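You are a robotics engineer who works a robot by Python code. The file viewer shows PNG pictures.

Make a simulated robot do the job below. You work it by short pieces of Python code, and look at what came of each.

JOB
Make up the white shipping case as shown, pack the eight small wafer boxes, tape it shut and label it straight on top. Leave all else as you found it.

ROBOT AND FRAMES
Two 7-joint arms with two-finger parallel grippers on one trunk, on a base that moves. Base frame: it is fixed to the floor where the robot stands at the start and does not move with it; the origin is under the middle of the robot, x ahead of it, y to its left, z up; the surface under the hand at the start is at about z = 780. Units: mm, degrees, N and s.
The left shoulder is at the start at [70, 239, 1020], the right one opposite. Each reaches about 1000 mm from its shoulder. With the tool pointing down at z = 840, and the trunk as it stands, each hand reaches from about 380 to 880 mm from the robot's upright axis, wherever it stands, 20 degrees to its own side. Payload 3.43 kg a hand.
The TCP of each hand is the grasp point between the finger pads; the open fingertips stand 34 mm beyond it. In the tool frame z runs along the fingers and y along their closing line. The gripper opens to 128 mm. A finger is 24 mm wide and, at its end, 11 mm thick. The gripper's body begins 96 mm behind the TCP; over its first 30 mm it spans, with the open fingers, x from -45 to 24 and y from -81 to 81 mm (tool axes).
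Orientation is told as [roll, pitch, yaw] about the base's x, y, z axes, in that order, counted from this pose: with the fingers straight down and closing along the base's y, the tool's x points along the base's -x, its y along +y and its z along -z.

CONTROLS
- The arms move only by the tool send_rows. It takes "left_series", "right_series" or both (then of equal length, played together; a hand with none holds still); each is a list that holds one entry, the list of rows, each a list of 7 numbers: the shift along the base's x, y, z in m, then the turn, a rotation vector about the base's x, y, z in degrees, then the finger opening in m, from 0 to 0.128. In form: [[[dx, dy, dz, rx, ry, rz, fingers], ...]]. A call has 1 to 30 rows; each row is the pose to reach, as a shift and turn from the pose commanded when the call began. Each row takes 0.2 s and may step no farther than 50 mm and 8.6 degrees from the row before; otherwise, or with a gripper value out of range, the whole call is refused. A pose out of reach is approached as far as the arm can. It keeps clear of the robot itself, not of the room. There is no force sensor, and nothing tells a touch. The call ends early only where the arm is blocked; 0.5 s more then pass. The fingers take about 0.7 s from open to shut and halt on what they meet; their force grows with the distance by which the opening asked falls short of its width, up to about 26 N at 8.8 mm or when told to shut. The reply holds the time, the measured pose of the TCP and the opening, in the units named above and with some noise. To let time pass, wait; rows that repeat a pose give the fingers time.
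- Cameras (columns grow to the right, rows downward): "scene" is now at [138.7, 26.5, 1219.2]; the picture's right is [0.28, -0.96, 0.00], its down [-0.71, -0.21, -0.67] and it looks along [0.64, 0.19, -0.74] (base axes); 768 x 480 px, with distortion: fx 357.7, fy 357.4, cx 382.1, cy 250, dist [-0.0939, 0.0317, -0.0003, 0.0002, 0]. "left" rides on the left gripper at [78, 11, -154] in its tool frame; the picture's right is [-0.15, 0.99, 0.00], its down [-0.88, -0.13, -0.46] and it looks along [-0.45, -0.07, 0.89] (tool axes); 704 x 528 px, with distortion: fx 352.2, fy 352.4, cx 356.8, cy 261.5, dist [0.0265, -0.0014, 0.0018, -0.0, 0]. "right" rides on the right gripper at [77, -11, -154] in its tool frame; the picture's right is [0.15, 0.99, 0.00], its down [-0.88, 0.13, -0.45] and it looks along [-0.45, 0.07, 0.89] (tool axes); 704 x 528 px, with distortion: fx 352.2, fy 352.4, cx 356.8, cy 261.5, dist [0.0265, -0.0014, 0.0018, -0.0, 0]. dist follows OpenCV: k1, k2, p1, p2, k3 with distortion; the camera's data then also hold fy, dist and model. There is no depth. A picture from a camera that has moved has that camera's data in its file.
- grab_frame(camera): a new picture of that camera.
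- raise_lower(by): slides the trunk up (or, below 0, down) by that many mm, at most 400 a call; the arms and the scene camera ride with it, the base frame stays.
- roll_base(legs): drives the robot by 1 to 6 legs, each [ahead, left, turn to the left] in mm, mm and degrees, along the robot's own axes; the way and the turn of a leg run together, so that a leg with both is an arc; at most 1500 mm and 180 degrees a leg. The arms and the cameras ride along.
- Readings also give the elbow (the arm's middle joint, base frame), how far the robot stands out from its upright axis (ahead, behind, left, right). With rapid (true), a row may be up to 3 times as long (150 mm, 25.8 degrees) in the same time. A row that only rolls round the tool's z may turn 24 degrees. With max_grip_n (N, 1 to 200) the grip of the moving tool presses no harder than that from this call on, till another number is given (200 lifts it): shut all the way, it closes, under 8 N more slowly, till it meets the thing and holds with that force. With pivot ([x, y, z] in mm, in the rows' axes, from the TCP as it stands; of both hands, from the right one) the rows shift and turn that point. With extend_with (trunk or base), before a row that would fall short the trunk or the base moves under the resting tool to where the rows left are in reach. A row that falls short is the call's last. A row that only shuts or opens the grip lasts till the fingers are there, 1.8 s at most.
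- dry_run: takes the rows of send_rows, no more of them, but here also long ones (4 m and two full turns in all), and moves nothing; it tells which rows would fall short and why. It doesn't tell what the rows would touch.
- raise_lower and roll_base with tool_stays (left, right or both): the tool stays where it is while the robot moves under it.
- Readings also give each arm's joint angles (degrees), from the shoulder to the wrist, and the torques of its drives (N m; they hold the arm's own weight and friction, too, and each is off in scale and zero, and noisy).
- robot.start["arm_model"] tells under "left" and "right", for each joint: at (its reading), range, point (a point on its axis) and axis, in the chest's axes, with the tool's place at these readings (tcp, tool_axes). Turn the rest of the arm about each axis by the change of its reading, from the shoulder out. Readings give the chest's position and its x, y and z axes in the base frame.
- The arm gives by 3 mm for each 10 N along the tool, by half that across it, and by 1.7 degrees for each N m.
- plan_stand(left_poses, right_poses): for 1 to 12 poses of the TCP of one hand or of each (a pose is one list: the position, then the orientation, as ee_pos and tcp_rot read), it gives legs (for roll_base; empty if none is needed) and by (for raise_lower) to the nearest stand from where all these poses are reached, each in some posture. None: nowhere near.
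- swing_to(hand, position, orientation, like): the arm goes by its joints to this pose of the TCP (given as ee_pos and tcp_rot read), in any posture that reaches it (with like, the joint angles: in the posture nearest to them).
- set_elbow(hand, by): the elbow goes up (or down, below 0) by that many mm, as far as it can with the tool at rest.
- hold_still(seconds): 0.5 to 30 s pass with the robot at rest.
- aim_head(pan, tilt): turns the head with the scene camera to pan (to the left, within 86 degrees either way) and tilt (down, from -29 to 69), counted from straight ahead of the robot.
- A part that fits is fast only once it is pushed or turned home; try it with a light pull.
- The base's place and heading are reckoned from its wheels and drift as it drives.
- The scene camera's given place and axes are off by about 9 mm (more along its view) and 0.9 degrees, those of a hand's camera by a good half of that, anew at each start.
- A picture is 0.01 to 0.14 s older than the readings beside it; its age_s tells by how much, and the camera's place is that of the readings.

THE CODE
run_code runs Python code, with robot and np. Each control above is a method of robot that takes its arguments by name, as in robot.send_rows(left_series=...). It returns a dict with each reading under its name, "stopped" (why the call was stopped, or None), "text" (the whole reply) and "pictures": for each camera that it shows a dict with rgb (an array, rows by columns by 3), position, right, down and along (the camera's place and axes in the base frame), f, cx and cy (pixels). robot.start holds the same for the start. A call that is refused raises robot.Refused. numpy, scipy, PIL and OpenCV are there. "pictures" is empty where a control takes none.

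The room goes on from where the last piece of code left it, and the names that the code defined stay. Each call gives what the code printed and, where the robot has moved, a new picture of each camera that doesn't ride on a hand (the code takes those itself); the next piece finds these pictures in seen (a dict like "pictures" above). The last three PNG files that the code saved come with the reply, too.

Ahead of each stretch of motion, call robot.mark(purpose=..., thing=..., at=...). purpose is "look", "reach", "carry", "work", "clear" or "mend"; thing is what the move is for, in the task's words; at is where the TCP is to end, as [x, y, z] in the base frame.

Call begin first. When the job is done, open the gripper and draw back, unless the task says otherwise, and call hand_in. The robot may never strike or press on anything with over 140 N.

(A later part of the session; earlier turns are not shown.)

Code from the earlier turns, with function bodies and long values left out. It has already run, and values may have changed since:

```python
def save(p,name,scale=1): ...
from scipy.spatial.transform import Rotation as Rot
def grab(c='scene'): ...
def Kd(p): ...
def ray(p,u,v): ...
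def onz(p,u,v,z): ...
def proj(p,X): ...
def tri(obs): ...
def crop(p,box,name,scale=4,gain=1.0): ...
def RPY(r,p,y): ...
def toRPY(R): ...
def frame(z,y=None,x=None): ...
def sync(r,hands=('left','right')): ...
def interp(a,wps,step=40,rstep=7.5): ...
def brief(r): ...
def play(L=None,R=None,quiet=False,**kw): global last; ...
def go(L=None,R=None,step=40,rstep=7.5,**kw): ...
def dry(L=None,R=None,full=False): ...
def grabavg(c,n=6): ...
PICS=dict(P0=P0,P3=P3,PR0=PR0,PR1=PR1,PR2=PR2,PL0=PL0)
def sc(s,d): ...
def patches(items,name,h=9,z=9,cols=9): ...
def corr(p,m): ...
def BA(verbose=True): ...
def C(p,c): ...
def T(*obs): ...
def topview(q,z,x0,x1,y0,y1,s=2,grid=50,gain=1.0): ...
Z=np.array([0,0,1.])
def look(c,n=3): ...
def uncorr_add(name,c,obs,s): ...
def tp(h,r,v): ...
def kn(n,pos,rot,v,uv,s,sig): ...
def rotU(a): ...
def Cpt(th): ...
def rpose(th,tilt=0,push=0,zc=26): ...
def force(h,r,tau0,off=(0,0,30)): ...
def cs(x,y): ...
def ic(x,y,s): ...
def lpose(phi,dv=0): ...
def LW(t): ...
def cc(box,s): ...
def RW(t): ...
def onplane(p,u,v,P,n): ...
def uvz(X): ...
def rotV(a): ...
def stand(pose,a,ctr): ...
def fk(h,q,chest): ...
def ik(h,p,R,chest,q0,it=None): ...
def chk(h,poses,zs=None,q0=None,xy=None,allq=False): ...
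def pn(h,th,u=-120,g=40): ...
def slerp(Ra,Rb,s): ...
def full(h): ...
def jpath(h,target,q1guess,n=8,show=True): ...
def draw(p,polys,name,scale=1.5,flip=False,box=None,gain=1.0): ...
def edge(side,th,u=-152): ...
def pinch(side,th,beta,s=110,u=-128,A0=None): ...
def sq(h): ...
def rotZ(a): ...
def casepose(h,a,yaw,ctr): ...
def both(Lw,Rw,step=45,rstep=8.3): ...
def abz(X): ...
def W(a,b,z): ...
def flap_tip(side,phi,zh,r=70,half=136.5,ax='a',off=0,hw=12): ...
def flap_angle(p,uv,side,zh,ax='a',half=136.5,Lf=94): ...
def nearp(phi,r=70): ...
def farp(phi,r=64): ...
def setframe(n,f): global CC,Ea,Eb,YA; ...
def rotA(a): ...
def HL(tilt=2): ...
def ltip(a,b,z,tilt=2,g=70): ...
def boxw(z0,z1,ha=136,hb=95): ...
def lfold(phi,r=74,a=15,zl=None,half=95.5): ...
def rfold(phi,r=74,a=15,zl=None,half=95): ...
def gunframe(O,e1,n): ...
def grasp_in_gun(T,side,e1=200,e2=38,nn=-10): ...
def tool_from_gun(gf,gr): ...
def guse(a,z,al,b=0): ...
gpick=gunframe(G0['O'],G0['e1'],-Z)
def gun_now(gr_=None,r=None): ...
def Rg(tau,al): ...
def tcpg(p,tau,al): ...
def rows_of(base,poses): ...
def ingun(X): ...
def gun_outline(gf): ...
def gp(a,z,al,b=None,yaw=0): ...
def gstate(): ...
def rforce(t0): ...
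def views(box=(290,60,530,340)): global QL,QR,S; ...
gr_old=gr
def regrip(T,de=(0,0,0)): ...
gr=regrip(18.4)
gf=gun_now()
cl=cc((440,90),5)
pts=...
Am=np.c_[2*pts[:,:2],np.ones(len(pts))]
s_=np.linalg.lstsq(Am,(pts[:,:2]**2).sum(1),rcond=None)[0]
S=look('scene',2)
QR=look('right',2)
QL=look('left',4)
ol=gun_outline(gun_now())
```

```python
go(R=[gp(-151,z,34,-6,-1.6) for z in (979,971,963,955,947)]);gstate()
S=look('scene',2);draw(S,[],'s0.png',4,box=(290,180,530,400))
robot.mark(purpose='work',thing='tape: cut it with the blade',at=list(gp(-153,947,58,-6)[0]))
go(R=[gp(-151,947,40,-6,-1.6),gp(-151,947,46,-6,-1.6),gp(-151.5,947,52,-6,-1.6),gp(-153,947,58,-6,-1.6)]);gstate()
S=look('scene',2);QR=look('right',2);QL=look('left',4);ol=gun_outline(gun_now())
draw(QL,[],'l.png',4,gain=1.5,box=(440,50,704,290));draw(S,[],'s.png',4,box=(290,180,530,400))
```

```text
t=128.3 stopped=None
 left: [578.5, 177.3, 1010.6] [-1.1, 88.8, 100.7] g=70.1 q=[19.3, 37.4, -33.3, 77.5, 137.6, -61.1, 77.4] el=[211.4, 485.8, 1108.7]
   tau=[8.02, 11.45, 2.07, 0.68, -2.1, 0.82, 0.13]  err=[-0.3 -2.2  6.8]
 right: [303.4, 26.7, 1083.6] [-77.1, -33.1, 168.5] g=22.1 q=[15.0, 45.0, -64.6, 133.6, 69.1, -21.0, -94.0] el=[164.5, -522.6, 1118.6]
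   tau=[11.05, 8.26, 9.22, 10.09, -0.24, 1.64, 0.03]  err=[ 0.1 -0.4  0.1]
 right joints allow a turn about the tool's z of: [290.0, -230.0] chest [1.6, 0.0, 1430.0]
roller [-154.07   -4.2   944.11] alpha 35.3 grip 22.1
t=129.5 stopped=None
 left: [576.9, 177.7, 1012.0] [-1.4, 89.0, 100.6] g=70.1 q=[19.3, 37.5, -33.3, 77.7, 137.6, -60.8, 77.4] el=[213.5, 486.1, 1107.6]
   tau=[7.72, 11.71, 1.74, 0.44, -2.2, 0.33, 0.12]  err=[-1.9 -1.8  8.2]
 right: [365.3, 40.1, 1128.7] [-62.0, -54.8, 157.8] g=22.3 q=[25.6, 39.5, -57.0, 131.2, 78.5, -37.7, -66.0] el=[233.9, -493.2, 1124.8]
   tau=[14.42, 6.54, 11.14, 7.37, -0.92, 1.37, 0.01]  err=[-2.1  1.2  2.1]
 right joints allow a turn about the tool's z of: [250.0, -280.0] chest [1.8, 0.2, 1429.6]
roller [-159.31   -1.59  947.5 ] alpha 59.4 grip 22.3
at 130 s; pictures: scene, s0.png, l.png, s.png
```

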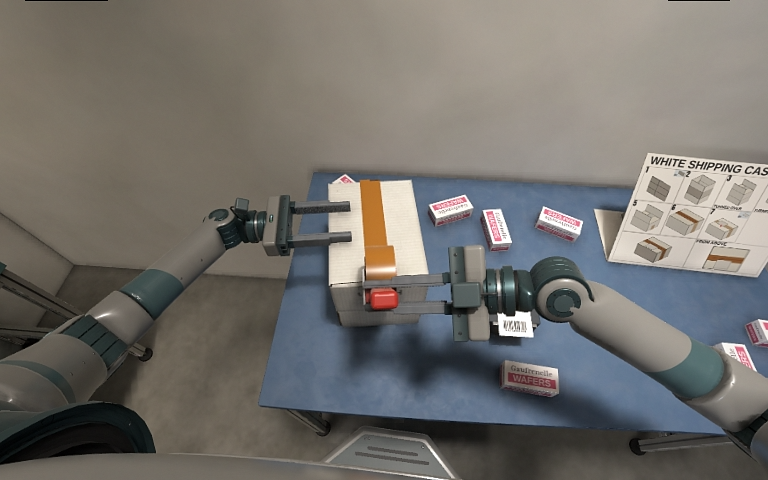

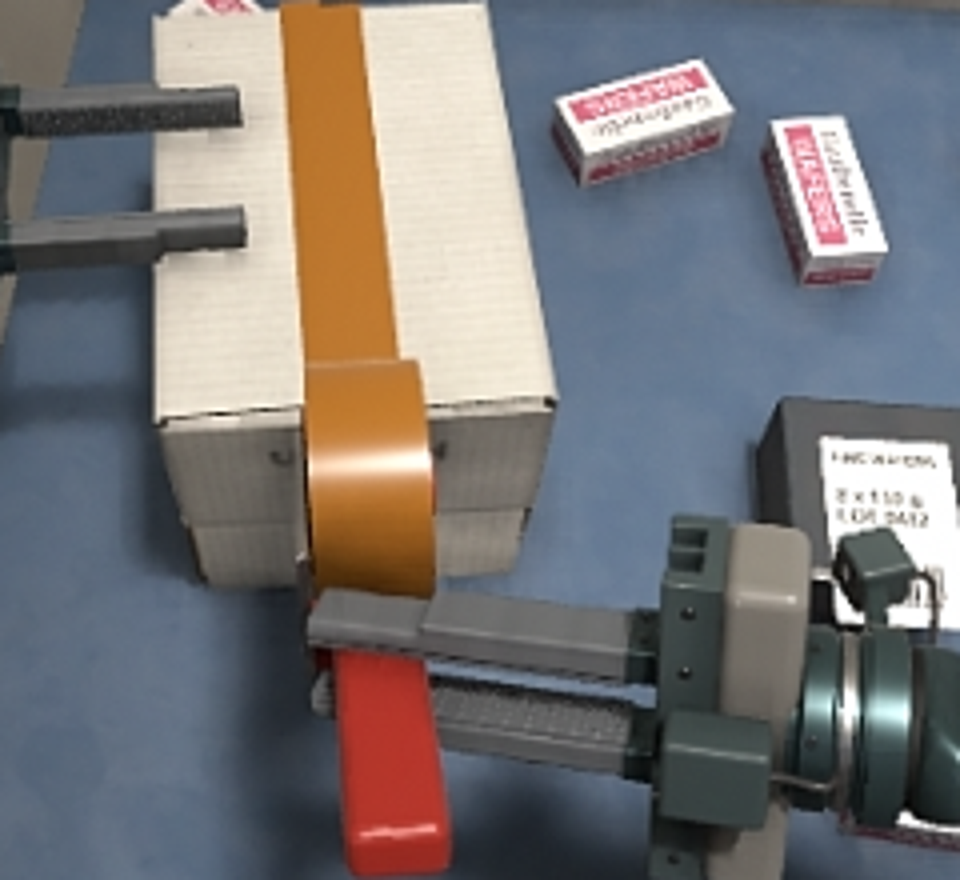

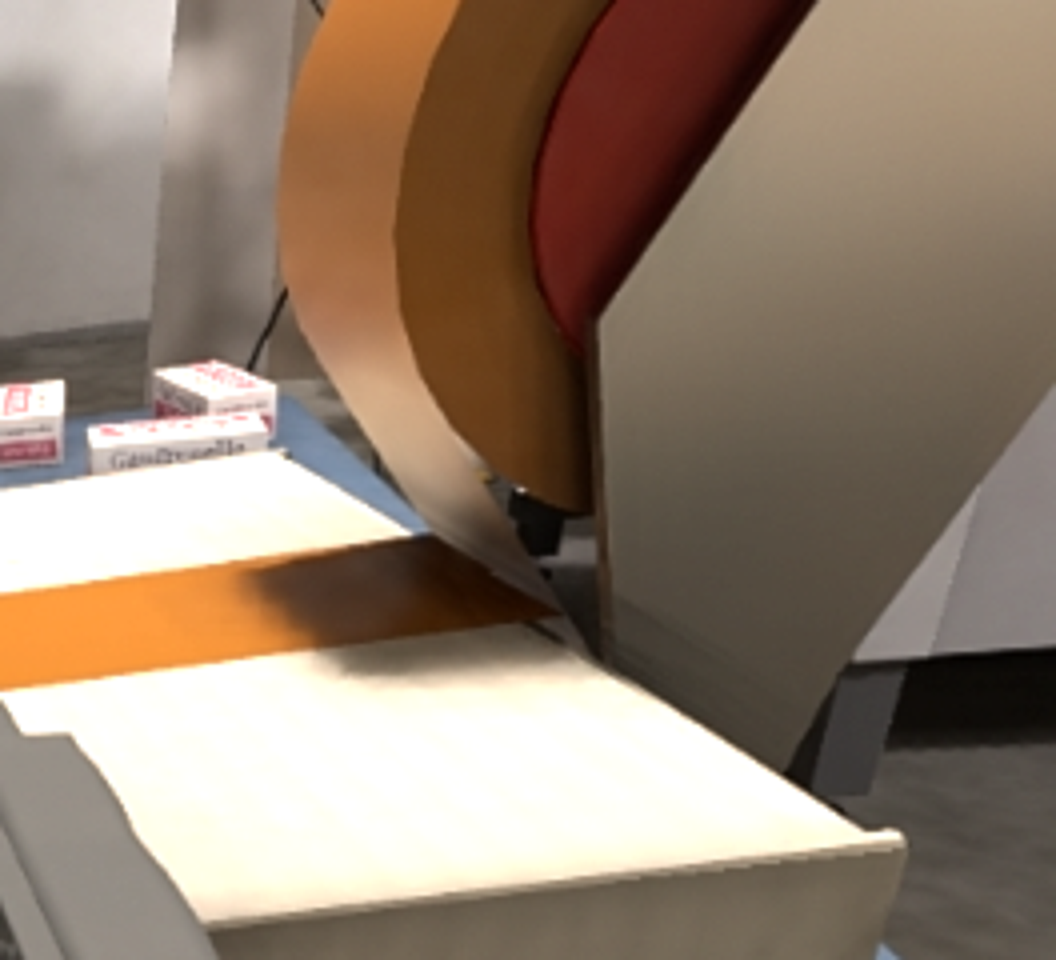

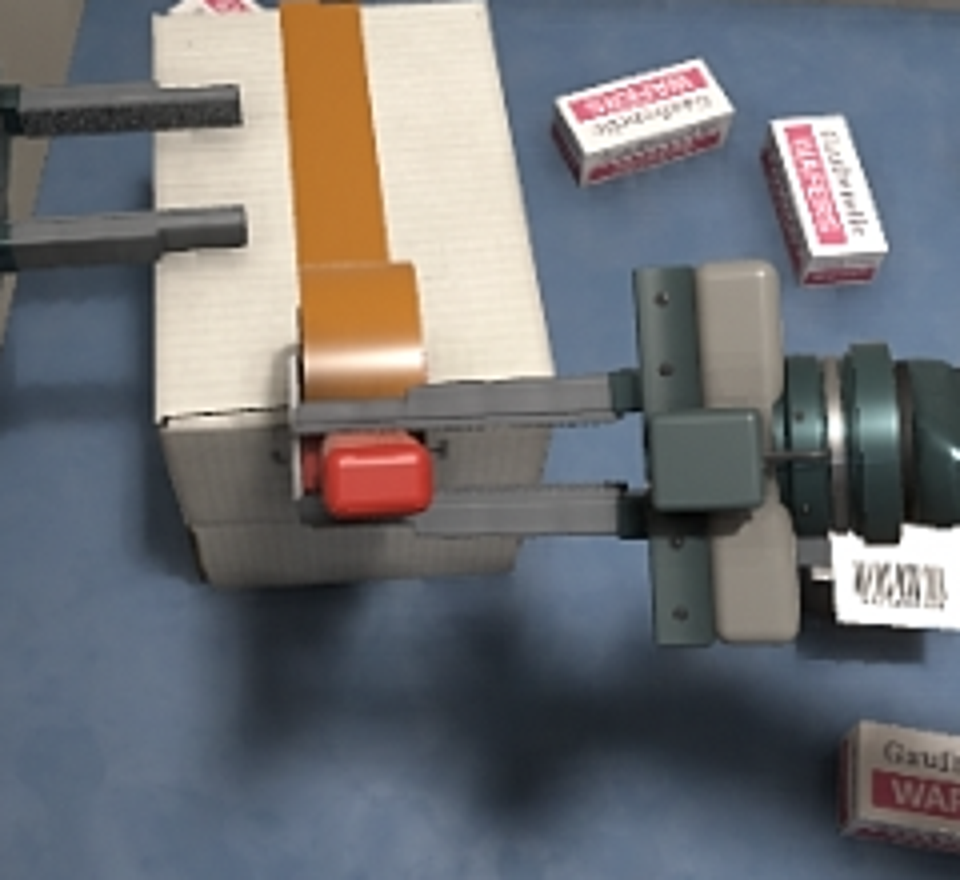

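```python
robot.mark(purpose='clear',thing='tape gun',at=list(gp(-185,955,58,-6)[0]))
go(R=[gp(-162,947,58,-6,-1.6),gp(-172,949,58,-6,-1.6),gp(-185,955,58,-6,-1.6)]);gstate()
S=look('scene',2);QR=look('right',2);QL=look('left',4);ol=gun_outline(gun_now())
draw(QL,ol,'l.png',4,gain=1.8,box=(440,50,704,320));draw(S,[],'s.png',5,box=(310,220,510,400))
```

```text
t=130.7 stopped=None
 left: [576.8, 177.8, 1012.0] [-1.1, 89.0, 101.0] g=70.1 q=[19.2, 37.5, -33.3, 77.8, 137.6, -60.8, 77.4] el=[209.4, 485.1, 1106.8]
   tau=[7.41, 12.24, 2.2, 0.59, -2.24, 1.03, 0.21]  err=[-2.  -1.7  8.2]
 right: [336.4, 33.0, 1136.0] [-63.5, -53.6, 158.9] g=21.9 q=[22.9, 41.3, -56.9, 136.2, 73.8, -37.2, -63.4] el=[220.5, -497.8, 1121.6]
   tau=[12.3, 6.4, 8.62, 9.85, 0.58, 1.3, 0.53]  err=[0.3 0.8 1.4]
 right joints allow a turn about the tool's z of: [250.0, -270.0] chest [2.5, 0.1, 1429.6]
roller [-184.36   -2.43  956.52] alpha 57.9 grip 21.9
at 131 s; pictures: scene, l.png, s.png
```

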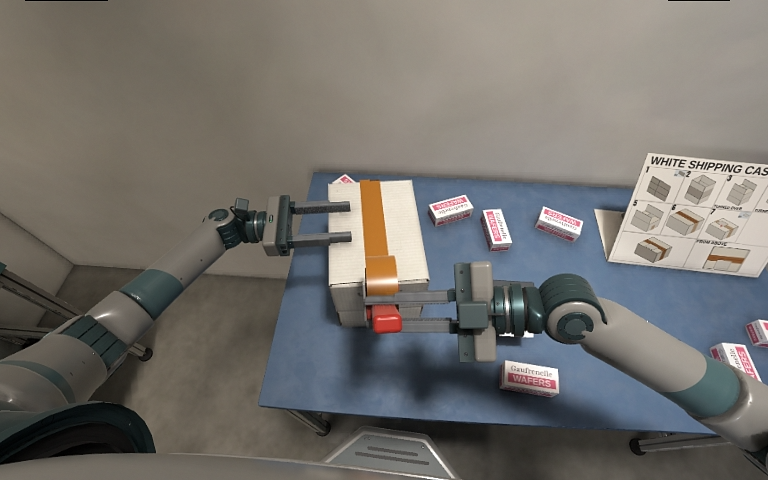

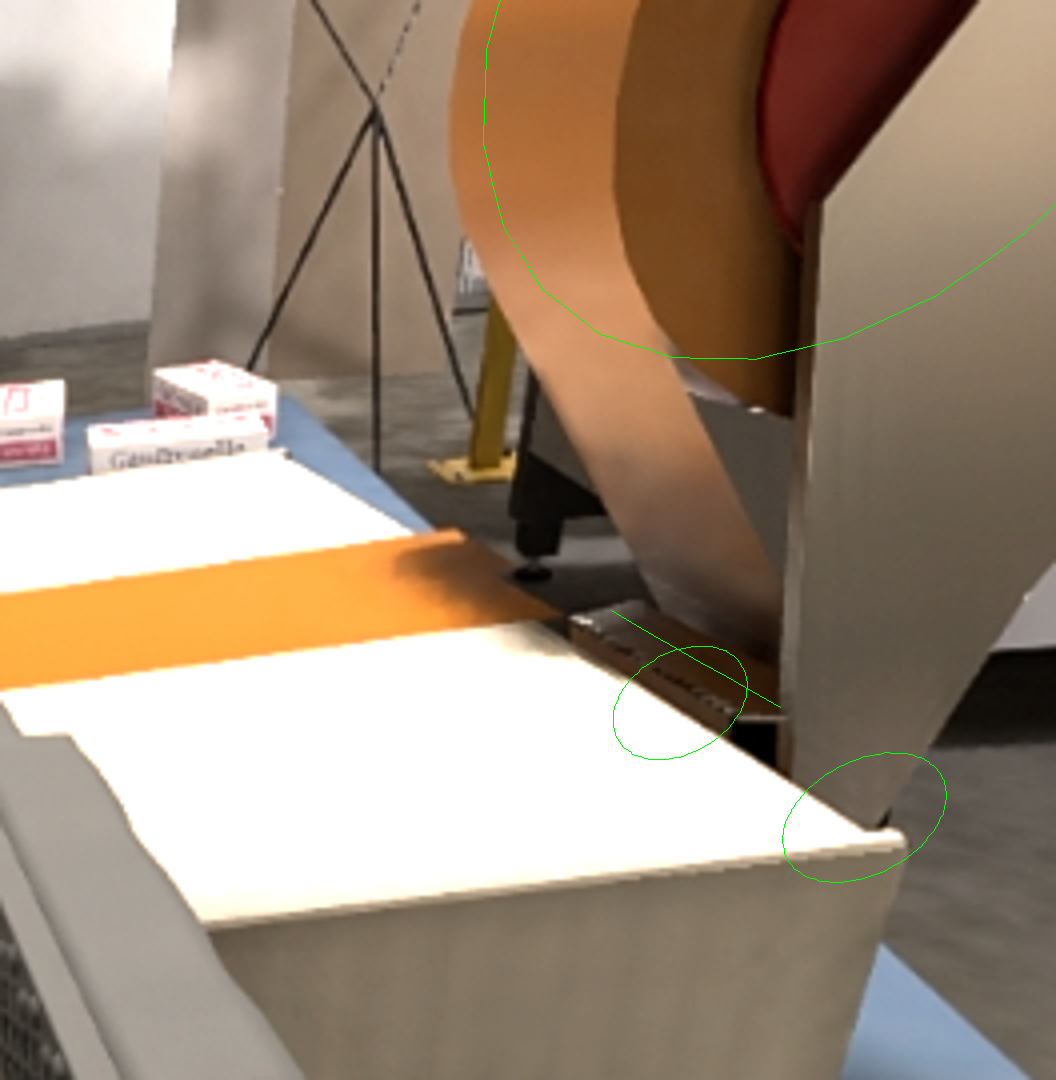

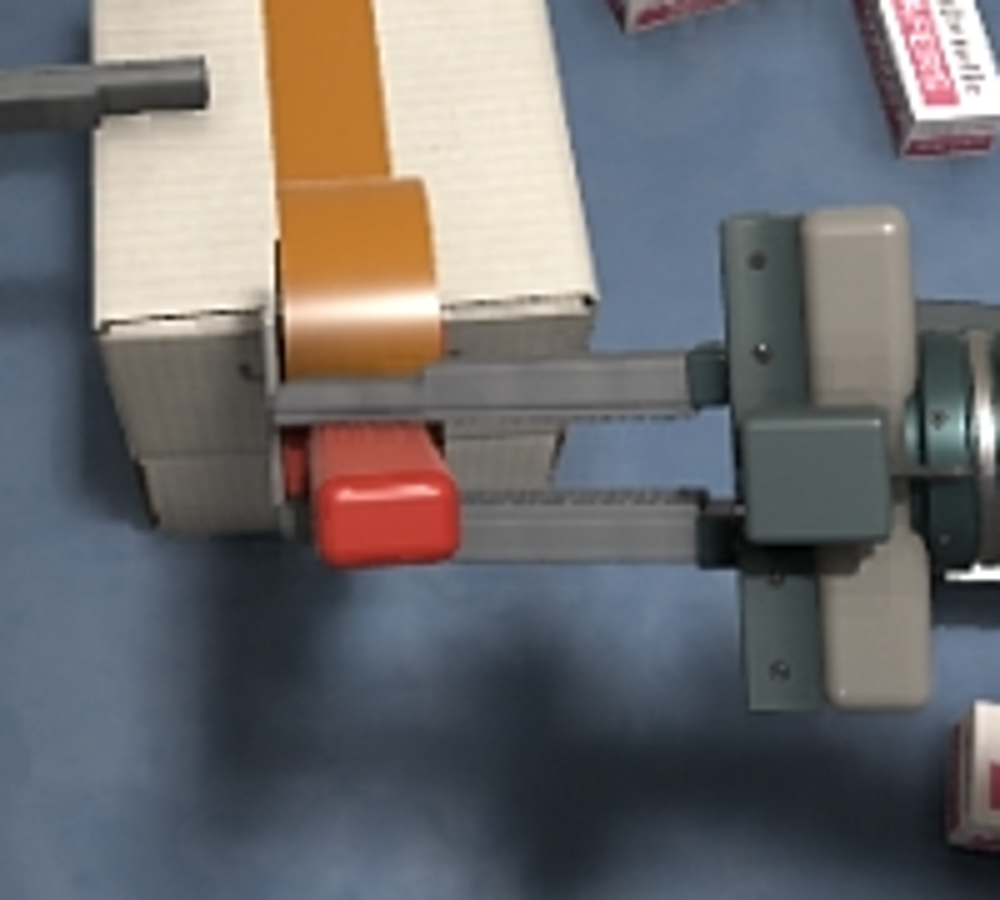

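```python
gpick2=(gpick[0]+gpick[1].apply([3.3,-3.2,0]),gpick[1])
pd=tool_from_gun(gpick2,gr)
BK=[tcpg((385,-110,1170),6,74),tcpg((490,-260,1165),35,128),tcpg((560,-420,1080),70,192),tcpg((530,-520,1000),85,236),(pd[0]+70*Z,pd[1],0)]
_=dry(R=BK+[pd+(0,)])
robot.mark(purpose='carry',thing='tape gun: lay it back in its place',at=list(pd[0]))
go(R=BK[:1],step=45,rstep=8)
S=look('scene',3);draw(S,[],'s.png',5,box=(300,160,540,380))
QL=look('left',2);draw(QL,[],'l.png',1.5,gain=1.3)
```

```text
every row is in reach
t=132.8 stopped=None
 left: [576.9, 177.7, 1012.0] [-1.2, 88.8, 100.7] g=70.1 q=[19.2, 37.5, -33.2, 77.8, 137.6, -60.8, 77.4] el=[209.4, 485.1, 1106.8]
   tau=[7.77, 11.29, 1.93, 0.57, -2.2, 0.69, 0.14]  err=[-1.9 -1.8  8.2]
 right: [385.3, -111.1, 1170.9] [-34.7, -61.1, 135.3] g=21.9 q=[30.7, 59.9, -47.7, 131.1, 111.6, -48.2, -72.5] el=[208.3, -598.5, 1237.7]
   tau=[12.62, 12.03, 11.25, 7.38, 1.08, 0.66, 0.54]  err=[ 0.3 -1.1  0.9]
 right joints allow a turn about the tool's z of: [290.0, -100.0] chest [2.0, -0.9, 1429.0]
at 133 s; pictures: scene, s.png, l.png
```

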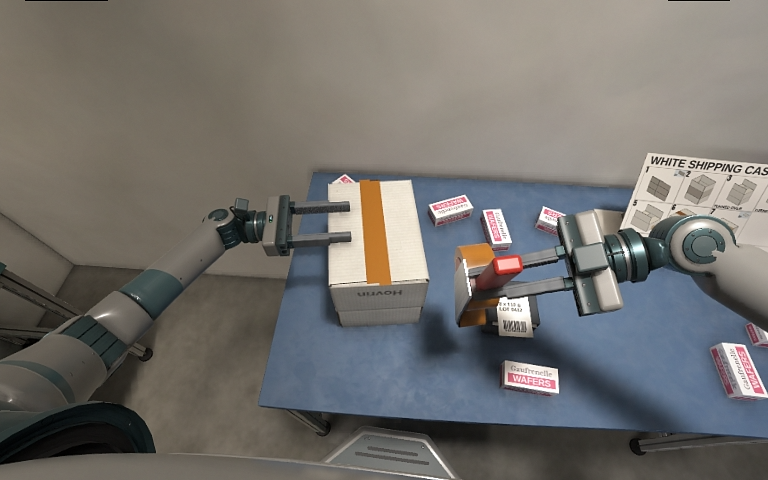

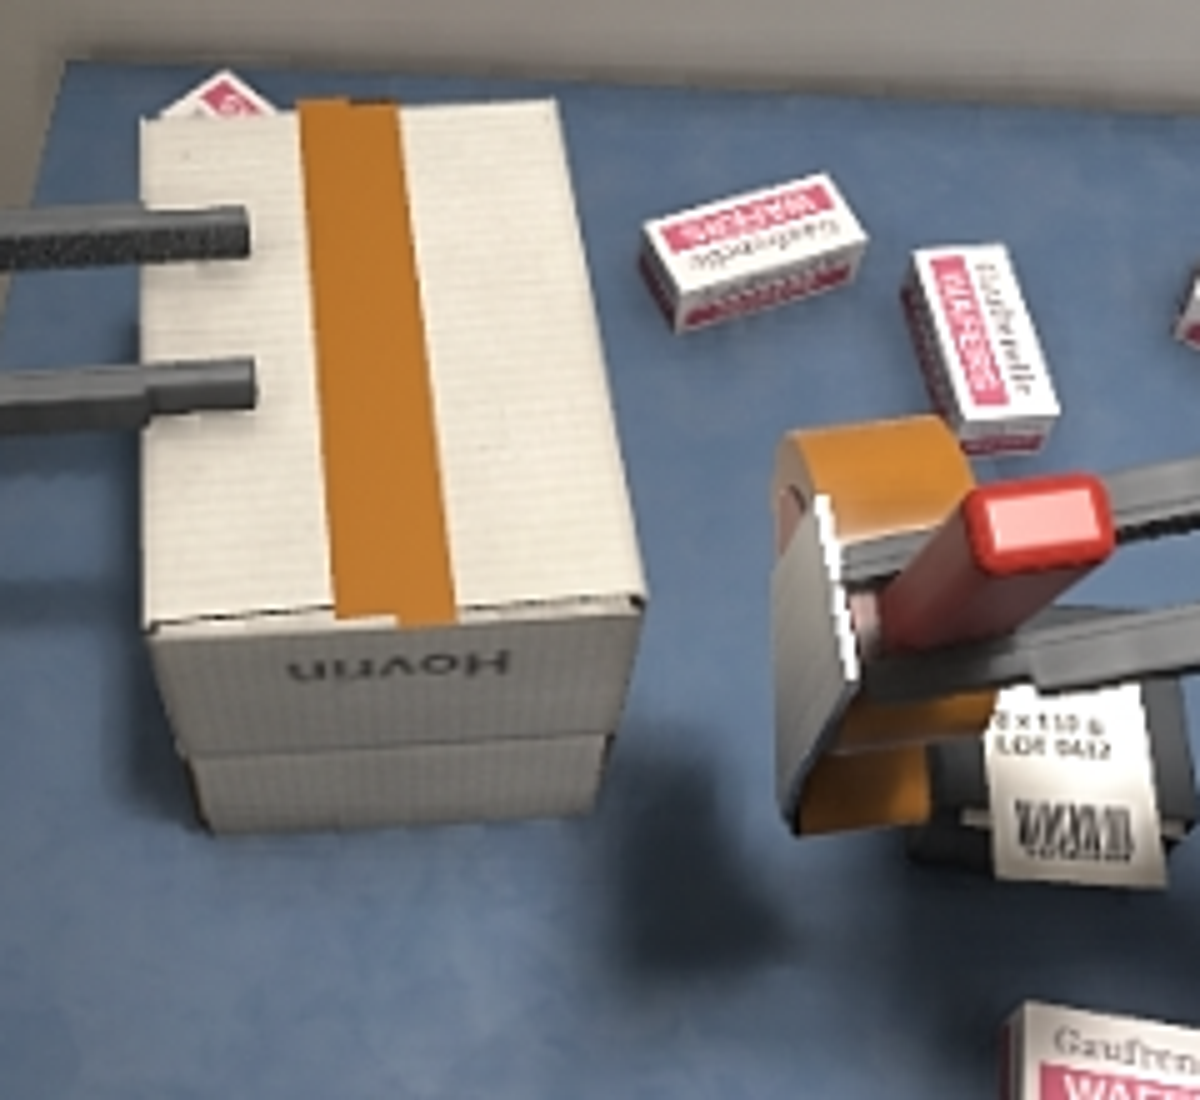

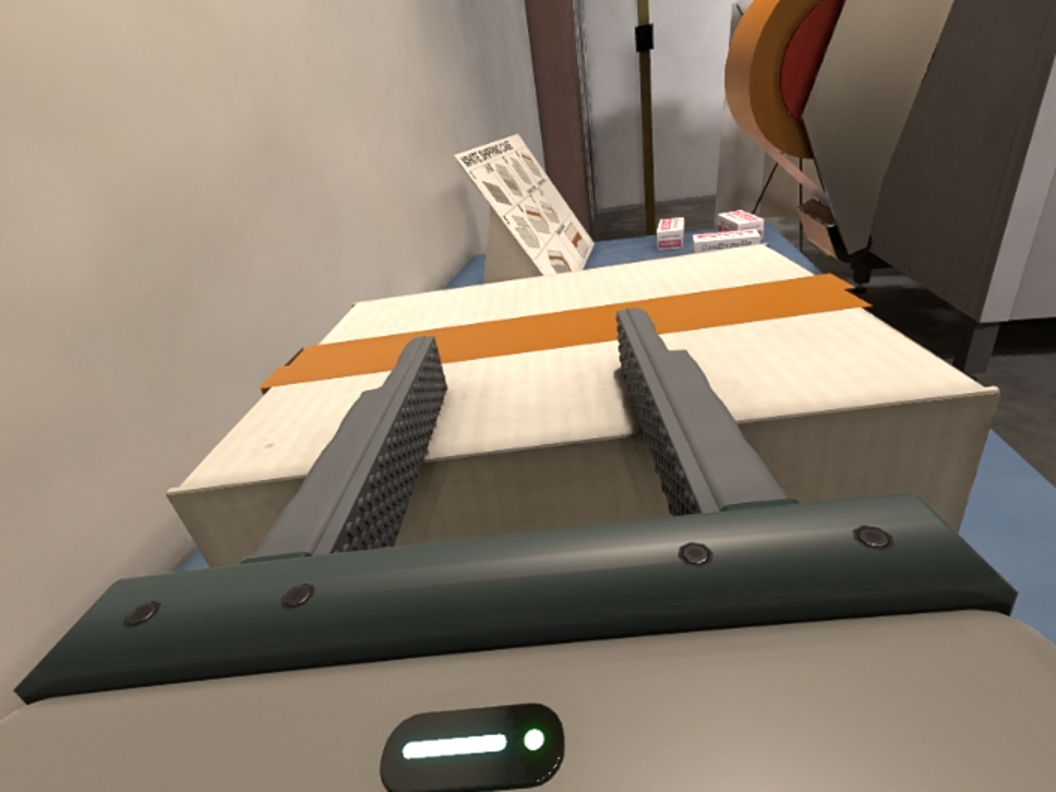

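```python
S=look('scene',8);QL=look('left',8)
crop(S,(350,272,410,312),'s.png',18,1.5);crop(QL,(160,220,230,275),'l1.png',16,1.6);crop(QL,(520,115,610,220),'l2.png',10,1.8)
```

```text
at 133 s; pictures: s.png, l1.png, l2.png
```

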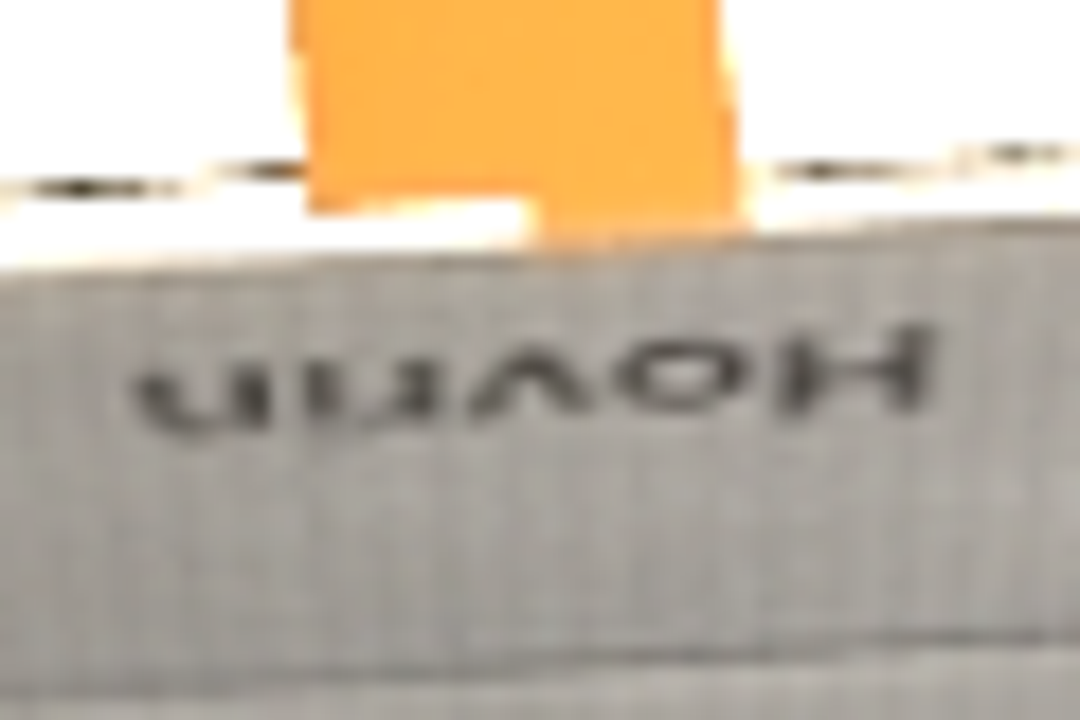

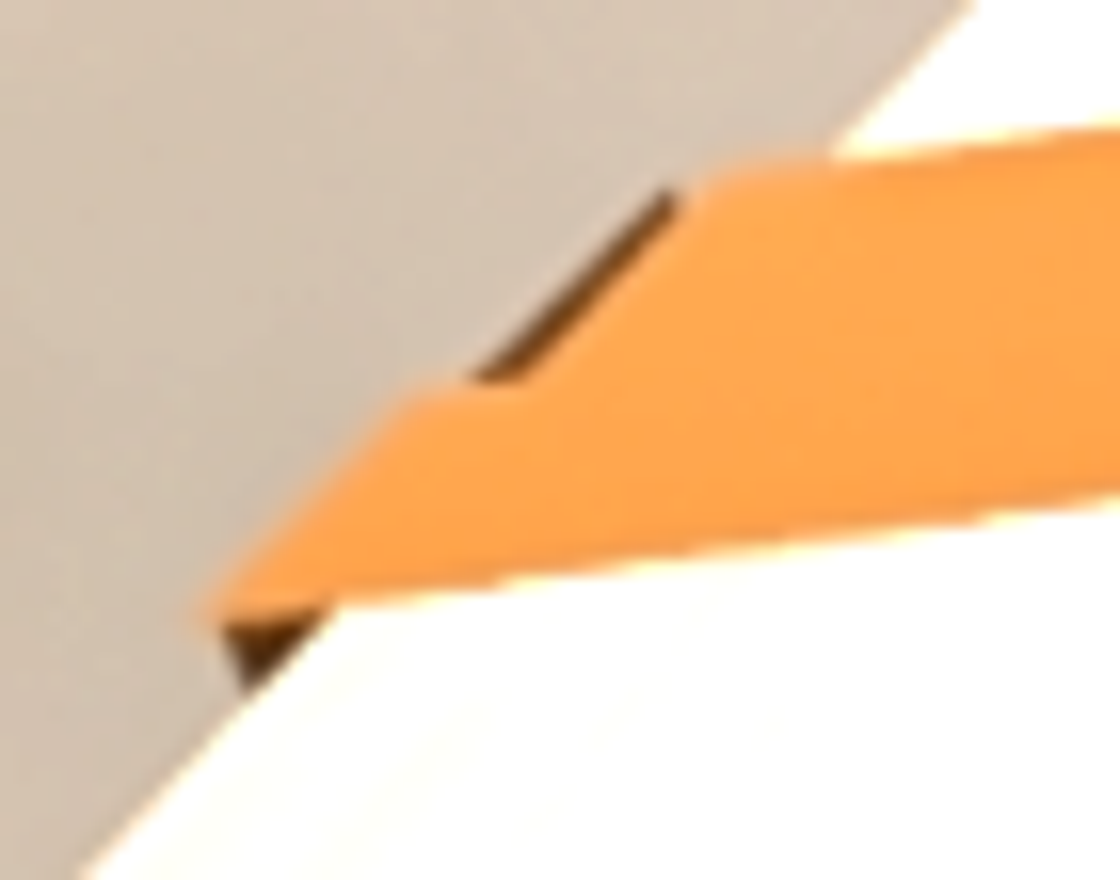

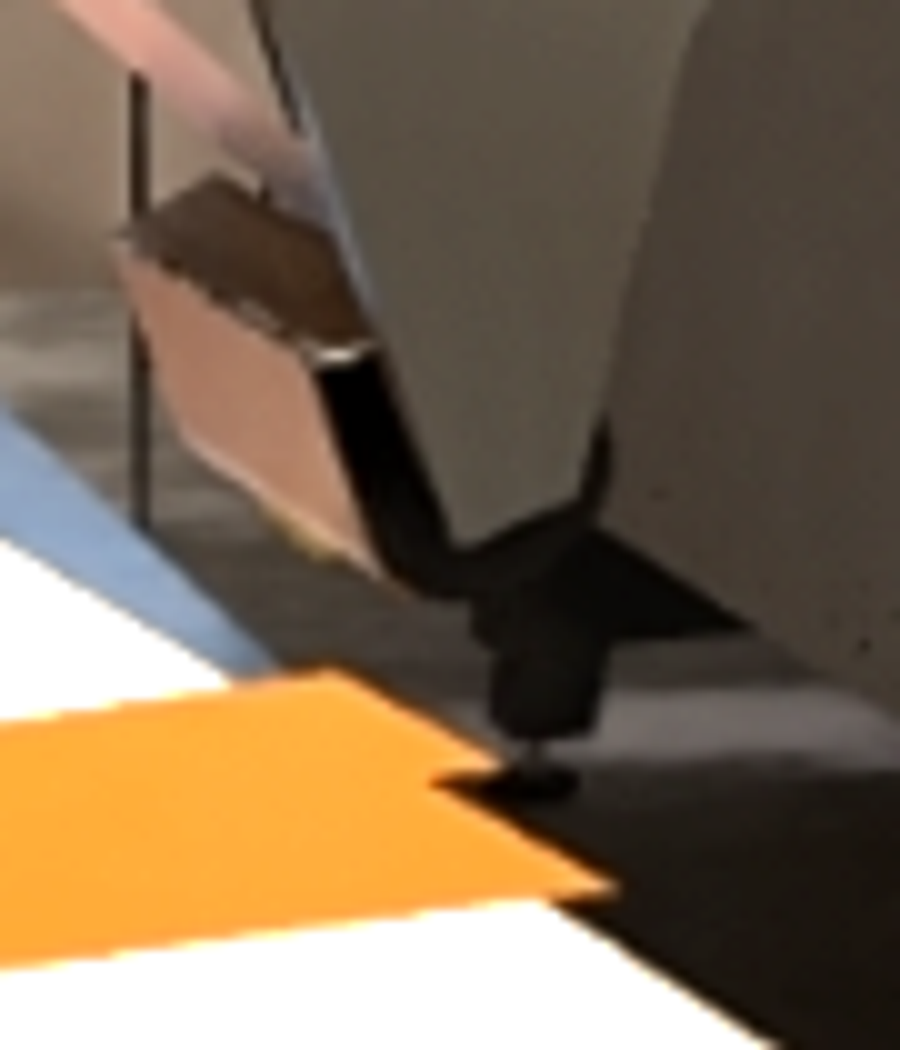

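```python
def handcam(h,pos,rpy):
    R=RPY(*rpy);b=robot.start;d={'left':([78,11,-154],[-0.15,0.99,0],[-0.88,-0.13,-0.46],[-0.45,-0.07,0.89]),'right':([77,-11,-154],[0.15,0.99,0],[-0.88,0.13,-0.45],[-0.45,0.07,0.89])}[h]
    p=dict(PICS['R4']);p['position']=np.array(pos)+R.apply(d[0]);p['right'],p['down'],p['along']=[R.apply(x) for x in d[1:]];return C(p,h)
pc=handcam('right',[456.7,70.7,1066.6],[0,19.7,-80])
o,w1=ray(pc,*ic(0,110,1.2));_,w2=ray(pc,*ic(0,290,1.2))
t1,t2=w1[1]/w1[0],w2[1]/w2[0];dx=-2*o[1]/(t1+t2);print('column front x',o[0]+dx,'half width',o[1]+t1*dx,'z',o[2]+w1[2]/w1[0]*dx)
MP=[tcpg((360,-40,1180),2,50),gp(-135,1032,28,-6),gp(-132,1005,25,-6),gp(-141,1005,22,-6,-.5),gp(-148,1004,18,-6,-1),gp(-153,999,14,-6,-1.4),gp(-154,992,10,-6,-1.6),gp(-152,984,7,-6,-1.6),gp(-151.5,940,5,-6,-1.6),gp(-151.5,940,35,-6,-1.6),gp(-153,940,58,-6,-1.6)]
_=dry(R=MP);chk('right',MP,allq=True)
for w in MP[:2]+[MP[8]]:
    R_=w[1]*gr[1].inv();O=w[0]-R_.apply(gr[0]);print('roller',abz(O),'handle end',O+R_.apply([293,37,0]))
```

```text
column front x -58.88438719457815 half width 112.97731438349606 z 668.015682933233
every row is in reach
    [ 360.  -40. 1180.] [ 25.  52. -49. 138.  91. -37. -79.] [ 210. -563. 1182.] 6
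    [ 307.   24. 1154.] [ 14.  43. -55. 141.  67. -29. -91.] [ 167. -515. 1112.] 3
    [ 304.   23. 1119.] [  14.   45.  -61.  136.   72.  -22. -104.] [ 163. -524. 1119.] 8
    [ 289.   22. 1110.] [  12.   46.  -63.  137.   70.  -18. -107.] [ 151. -529. 1121.] 7
    [ 275.   20. 1098.] [  13.   47.  -68.  136.   68.  -12. -113.] [ 149. -537. 1127.] 8
    [ 264.   19. 1081.] [  17.   49.  -78.  134.   65.   -3. -116.] [ 166. -543. 1139.] 10
    [ 257.   19. 1062.] [  22.   49.  -87.  130.   58.    5. -114.] [ 183. -543. 1145.] 14
    [ 256.   18. 1044.] [  24.   48.  -92.  127.   52.   10. -112.] [ 194. -539. 1146.] 17
    [254.  18. 994.] [  25.   46.  -98.  118.   43.   18. -106.] [ 204. -525. 1136.] 26
    [ 305.   27. 1079.] [ 27.  47. -80. 132.  56. -11. -78.] [ 217. -533. 1151.] 12
    [ 367.   39. 1120.] [ 40.  44. -76. 130.  77. -22. -62.] [ 285. -516. 1180.] 14
right 1429.0 ['6', '3', '8', '7', '8', '10', '14', '17', '26', '12', '14'] [ 40.  44. -76. 130.  77. -22. -62.] [ 285. -516. 1180.]
roller [-152.7   -83.61 1011.27] handle end [ 290.63  -40.2  1259.36]
roller [-135.   -4. 1032.] handle end [ 213.57   15.87 1202.22]
roller [-151.5   -4.   940. ] handle end [ 149.58   10.44 1002.4 ]
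at 133 s; pictures: scene
```

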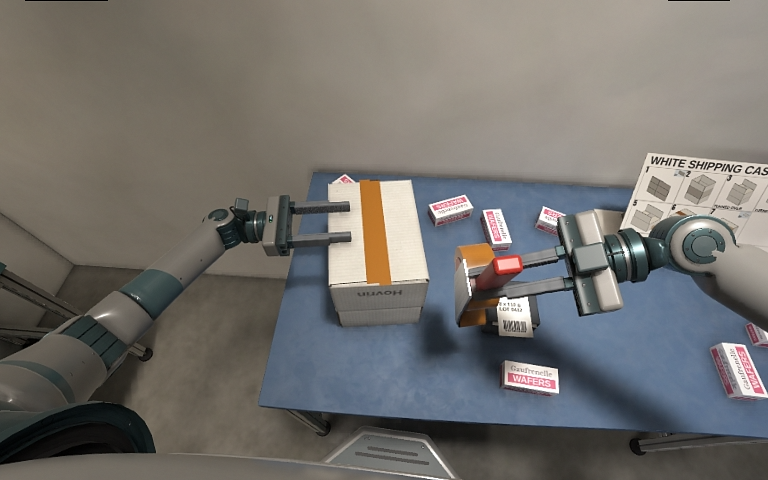

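```python
robot.mark(purpose='mend',thing='tape: lay the missing tail on the near wall',at=list(gp(-151.5,972,5,-6)[0]))
go(R=[tcpg((365,-45,1190),2,49),gp(-132,1030,28,-6),gp(-130,1005,25,-6)+(3,)],rstep=8,quiet=True);gstate()
QL=look('left',2);draw(QL,[],'l0.png',4,gain=1.8,box=(440,50,704,320))
go(R=MP[3:8]+[gp(-151.5,977,6,-6,-1.6),gp(-151.5,970,5,-6,-1.6)]);gstate()
S=look('scene',3);QL=look('left',3)
draw(QL,[],'l.png',4,gain=1.8,box=(440,50,704,320));draw(S,[],'s.png',6,box=(310,240,490,400))
```

```text
roller [-129.22   -1.6  1008.4 ] alpha 24.0 grip 21.9
t=137.1 stopped=None
 left: [576.8, 178.0, 1012.0] [-1.2, 88.8, 100.9] g=70.1 q=[19.3, 37.5, -33.3, 77.7, 137.6, -60.8, 77.4] el=[211.6, 484.4, 1106.0]
   tau=[7.38, 11.68, 1.76, 0.77, -2.17, 0.62, 0.12]  err=[-2.  -1.5  8.2]
 right: [252.4, 17.8, 1023.2] [-88.0, -5.2, 172.1] g=21.9 q=[32.2, 46.8, -104.9, 124.0, 62.3, 18.8, -123.3] el=[231.2, -528.7, 1157.4]
   tau=[9.82, 6.05, 8.35, 11.88, -0.58, 1.37, 0.24]  err=[-2.  -0.3 -0.8]
 right joints allow a turn about the tool's z of: [310.0, -180.0] chest [0.9, 0.8, 1428.6]
roller [-154.04   -3.64  967.38] alpha 5.6 grip 21.9
at 137 s; pictures: scene, l0.png, l.png, s.png
```

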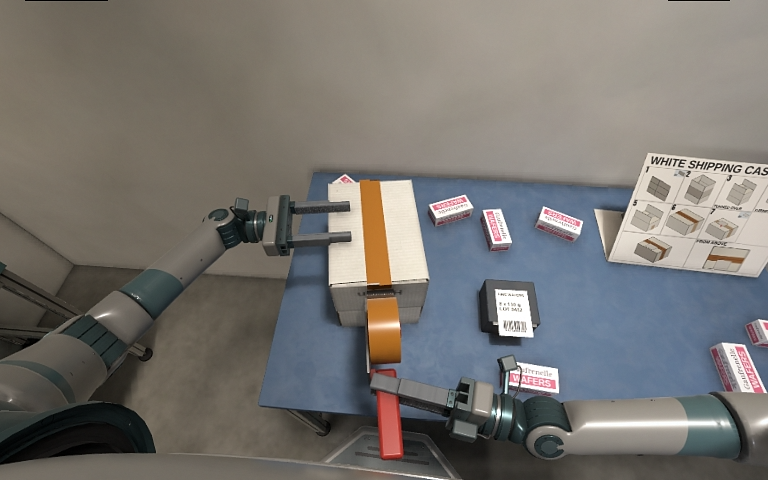

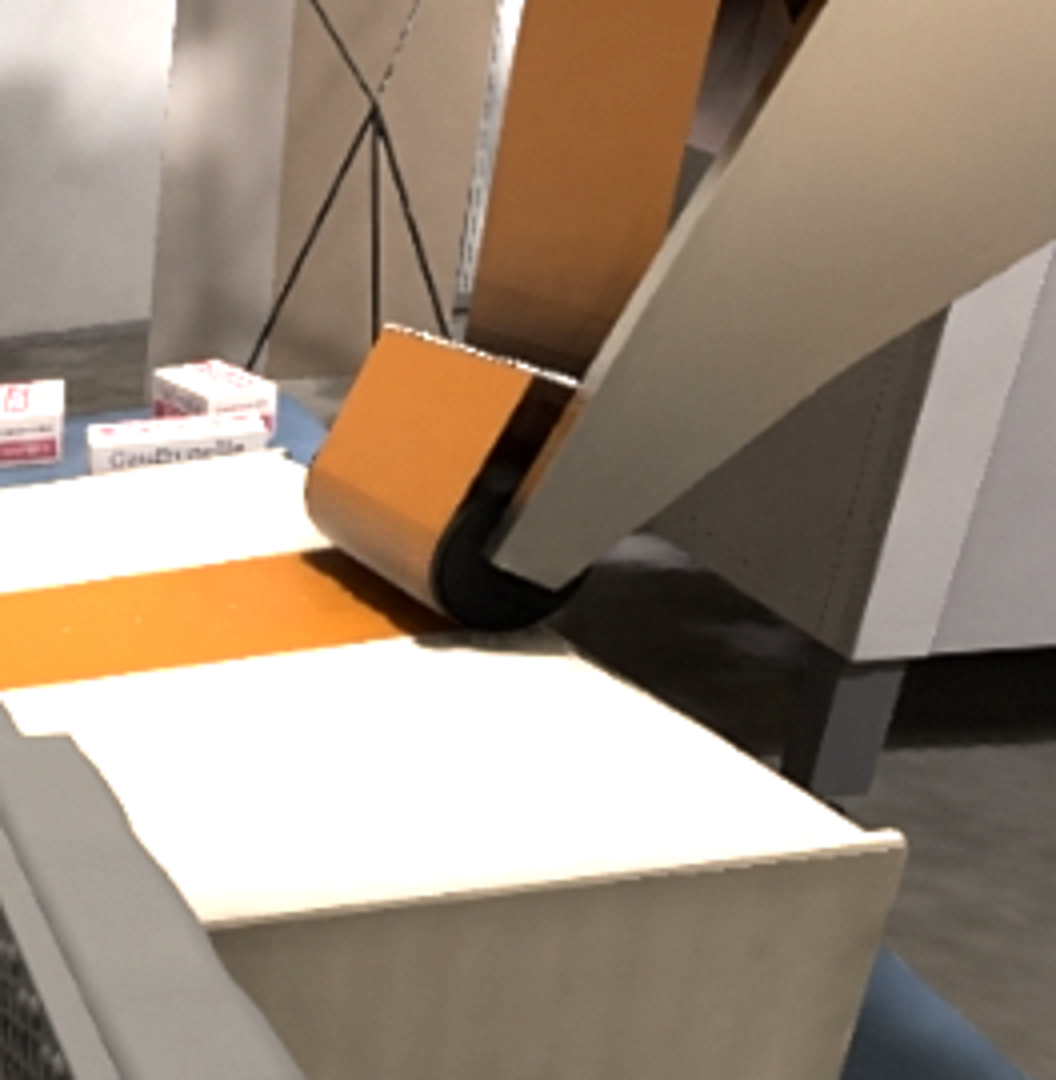

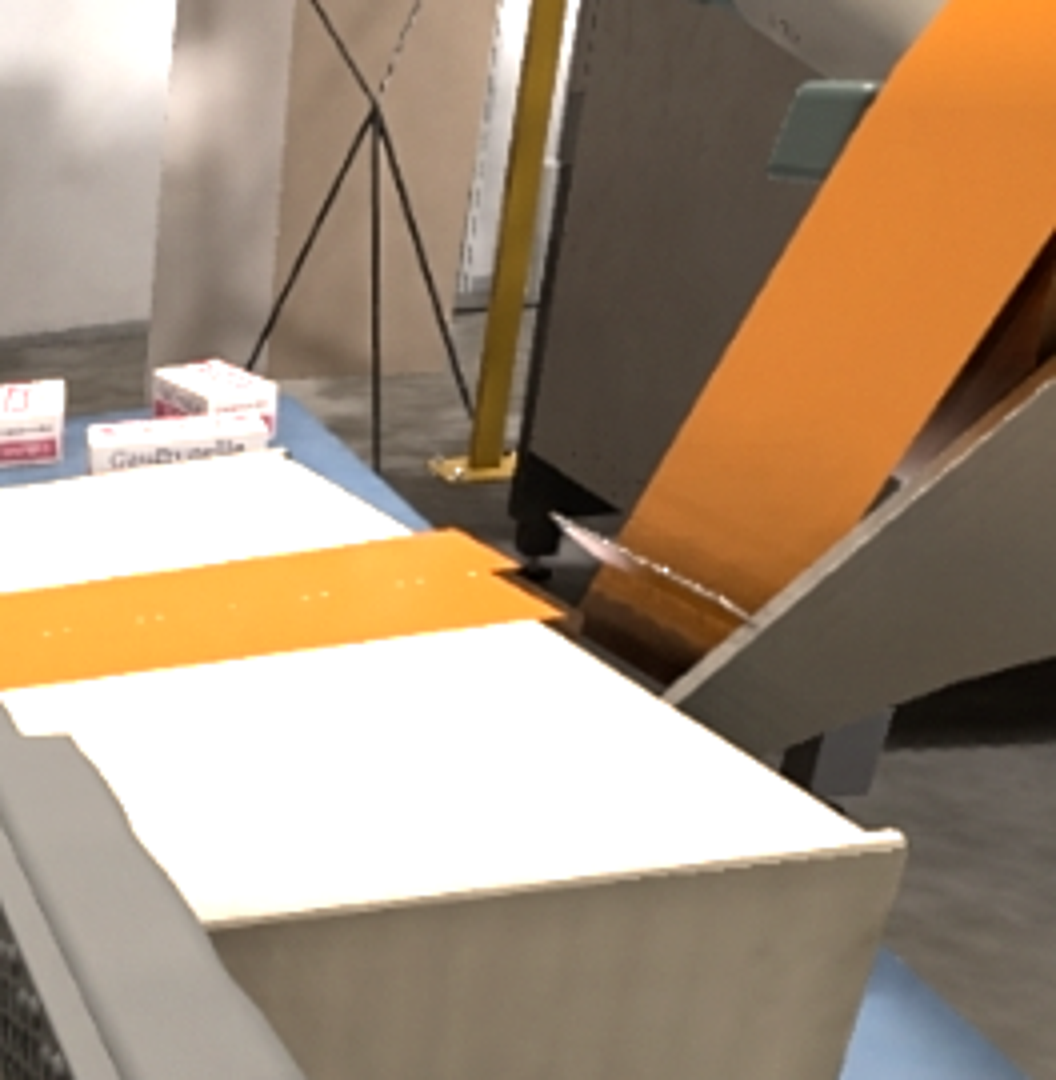

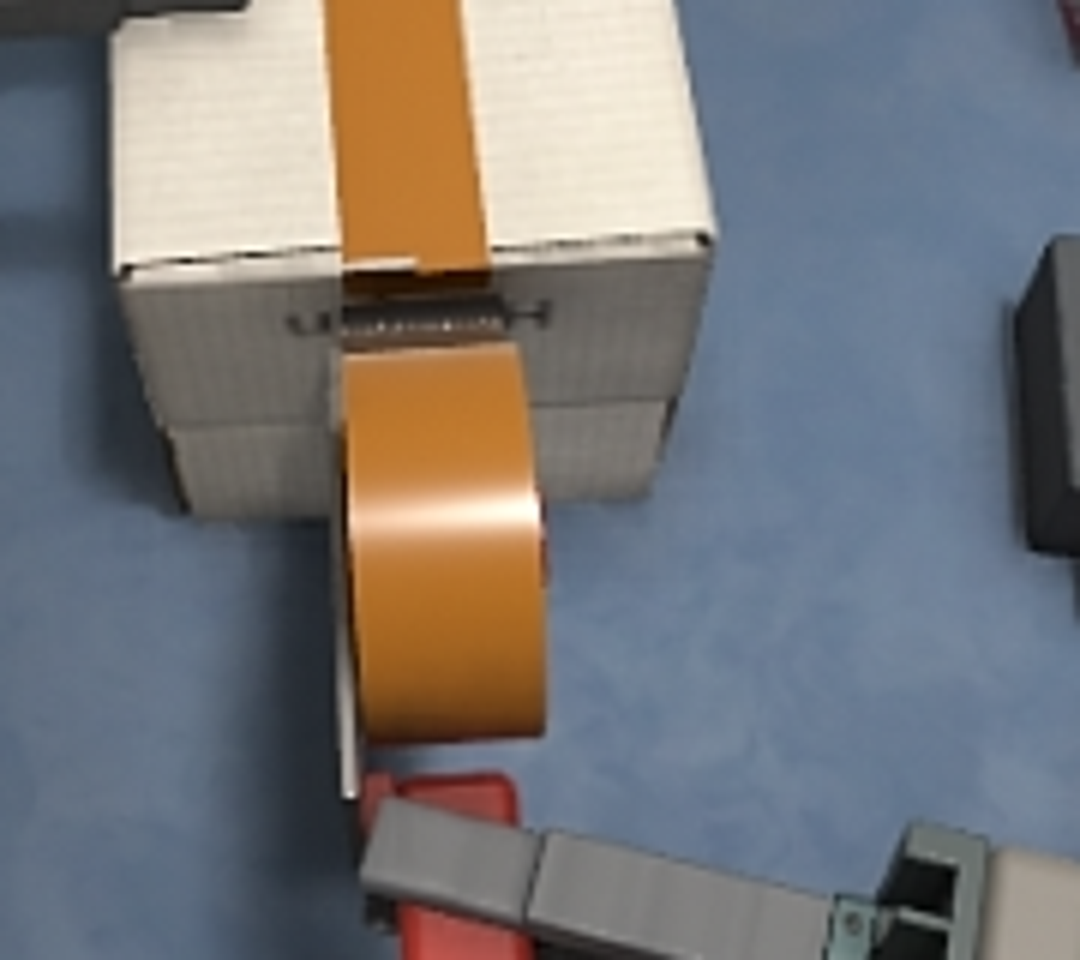

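```python
go(R=[gp(-151,z,5,-6,-1.6) for z in (963,956,949,942,936)]);gstate()
S=look('scene',3);draw(S,[],'s.png',7,box=(320,260,470,380),gain=1.3)
```

```text
t=138.5 stopped=None
 left: [576.9, 178.0, 1012.0] [-1.4, 88.9, 100.7] g=70.1 q=[19.3, 37.5, -33.3, 77.6, 137.6, -60.9, 77.4] el=[210.9, 485.3, 1104.5]
   tau=[7.53, 11.51, 1.75, 0.8, -2.18, 0.54, 0.12]  err=[-1.9 -1.5  8.2]
 right: [251.6, 18.0, 990.4] [-88.1, -5.2, 172.3] g=21.9 q=[33.3, 44.5, -108.6, 118.1, 57.0, 23.5, -118.2] el=[241.0, -518.8, 1150.1]
   tau=[11.7, 6.58, 8.22, 10.2, -0.55, 1.62, 0.26]  err=[-3.3 -0.2  0.4]
 right joints allow a turn about the tool's z of: [300.0, -170.0] chest [0.8, 0.8, 1428.6]
roller [-154.77   -2.58  934.7 ] alpha 5.5 grip 21.9
at 139 s; pictures: scene, s.png
```

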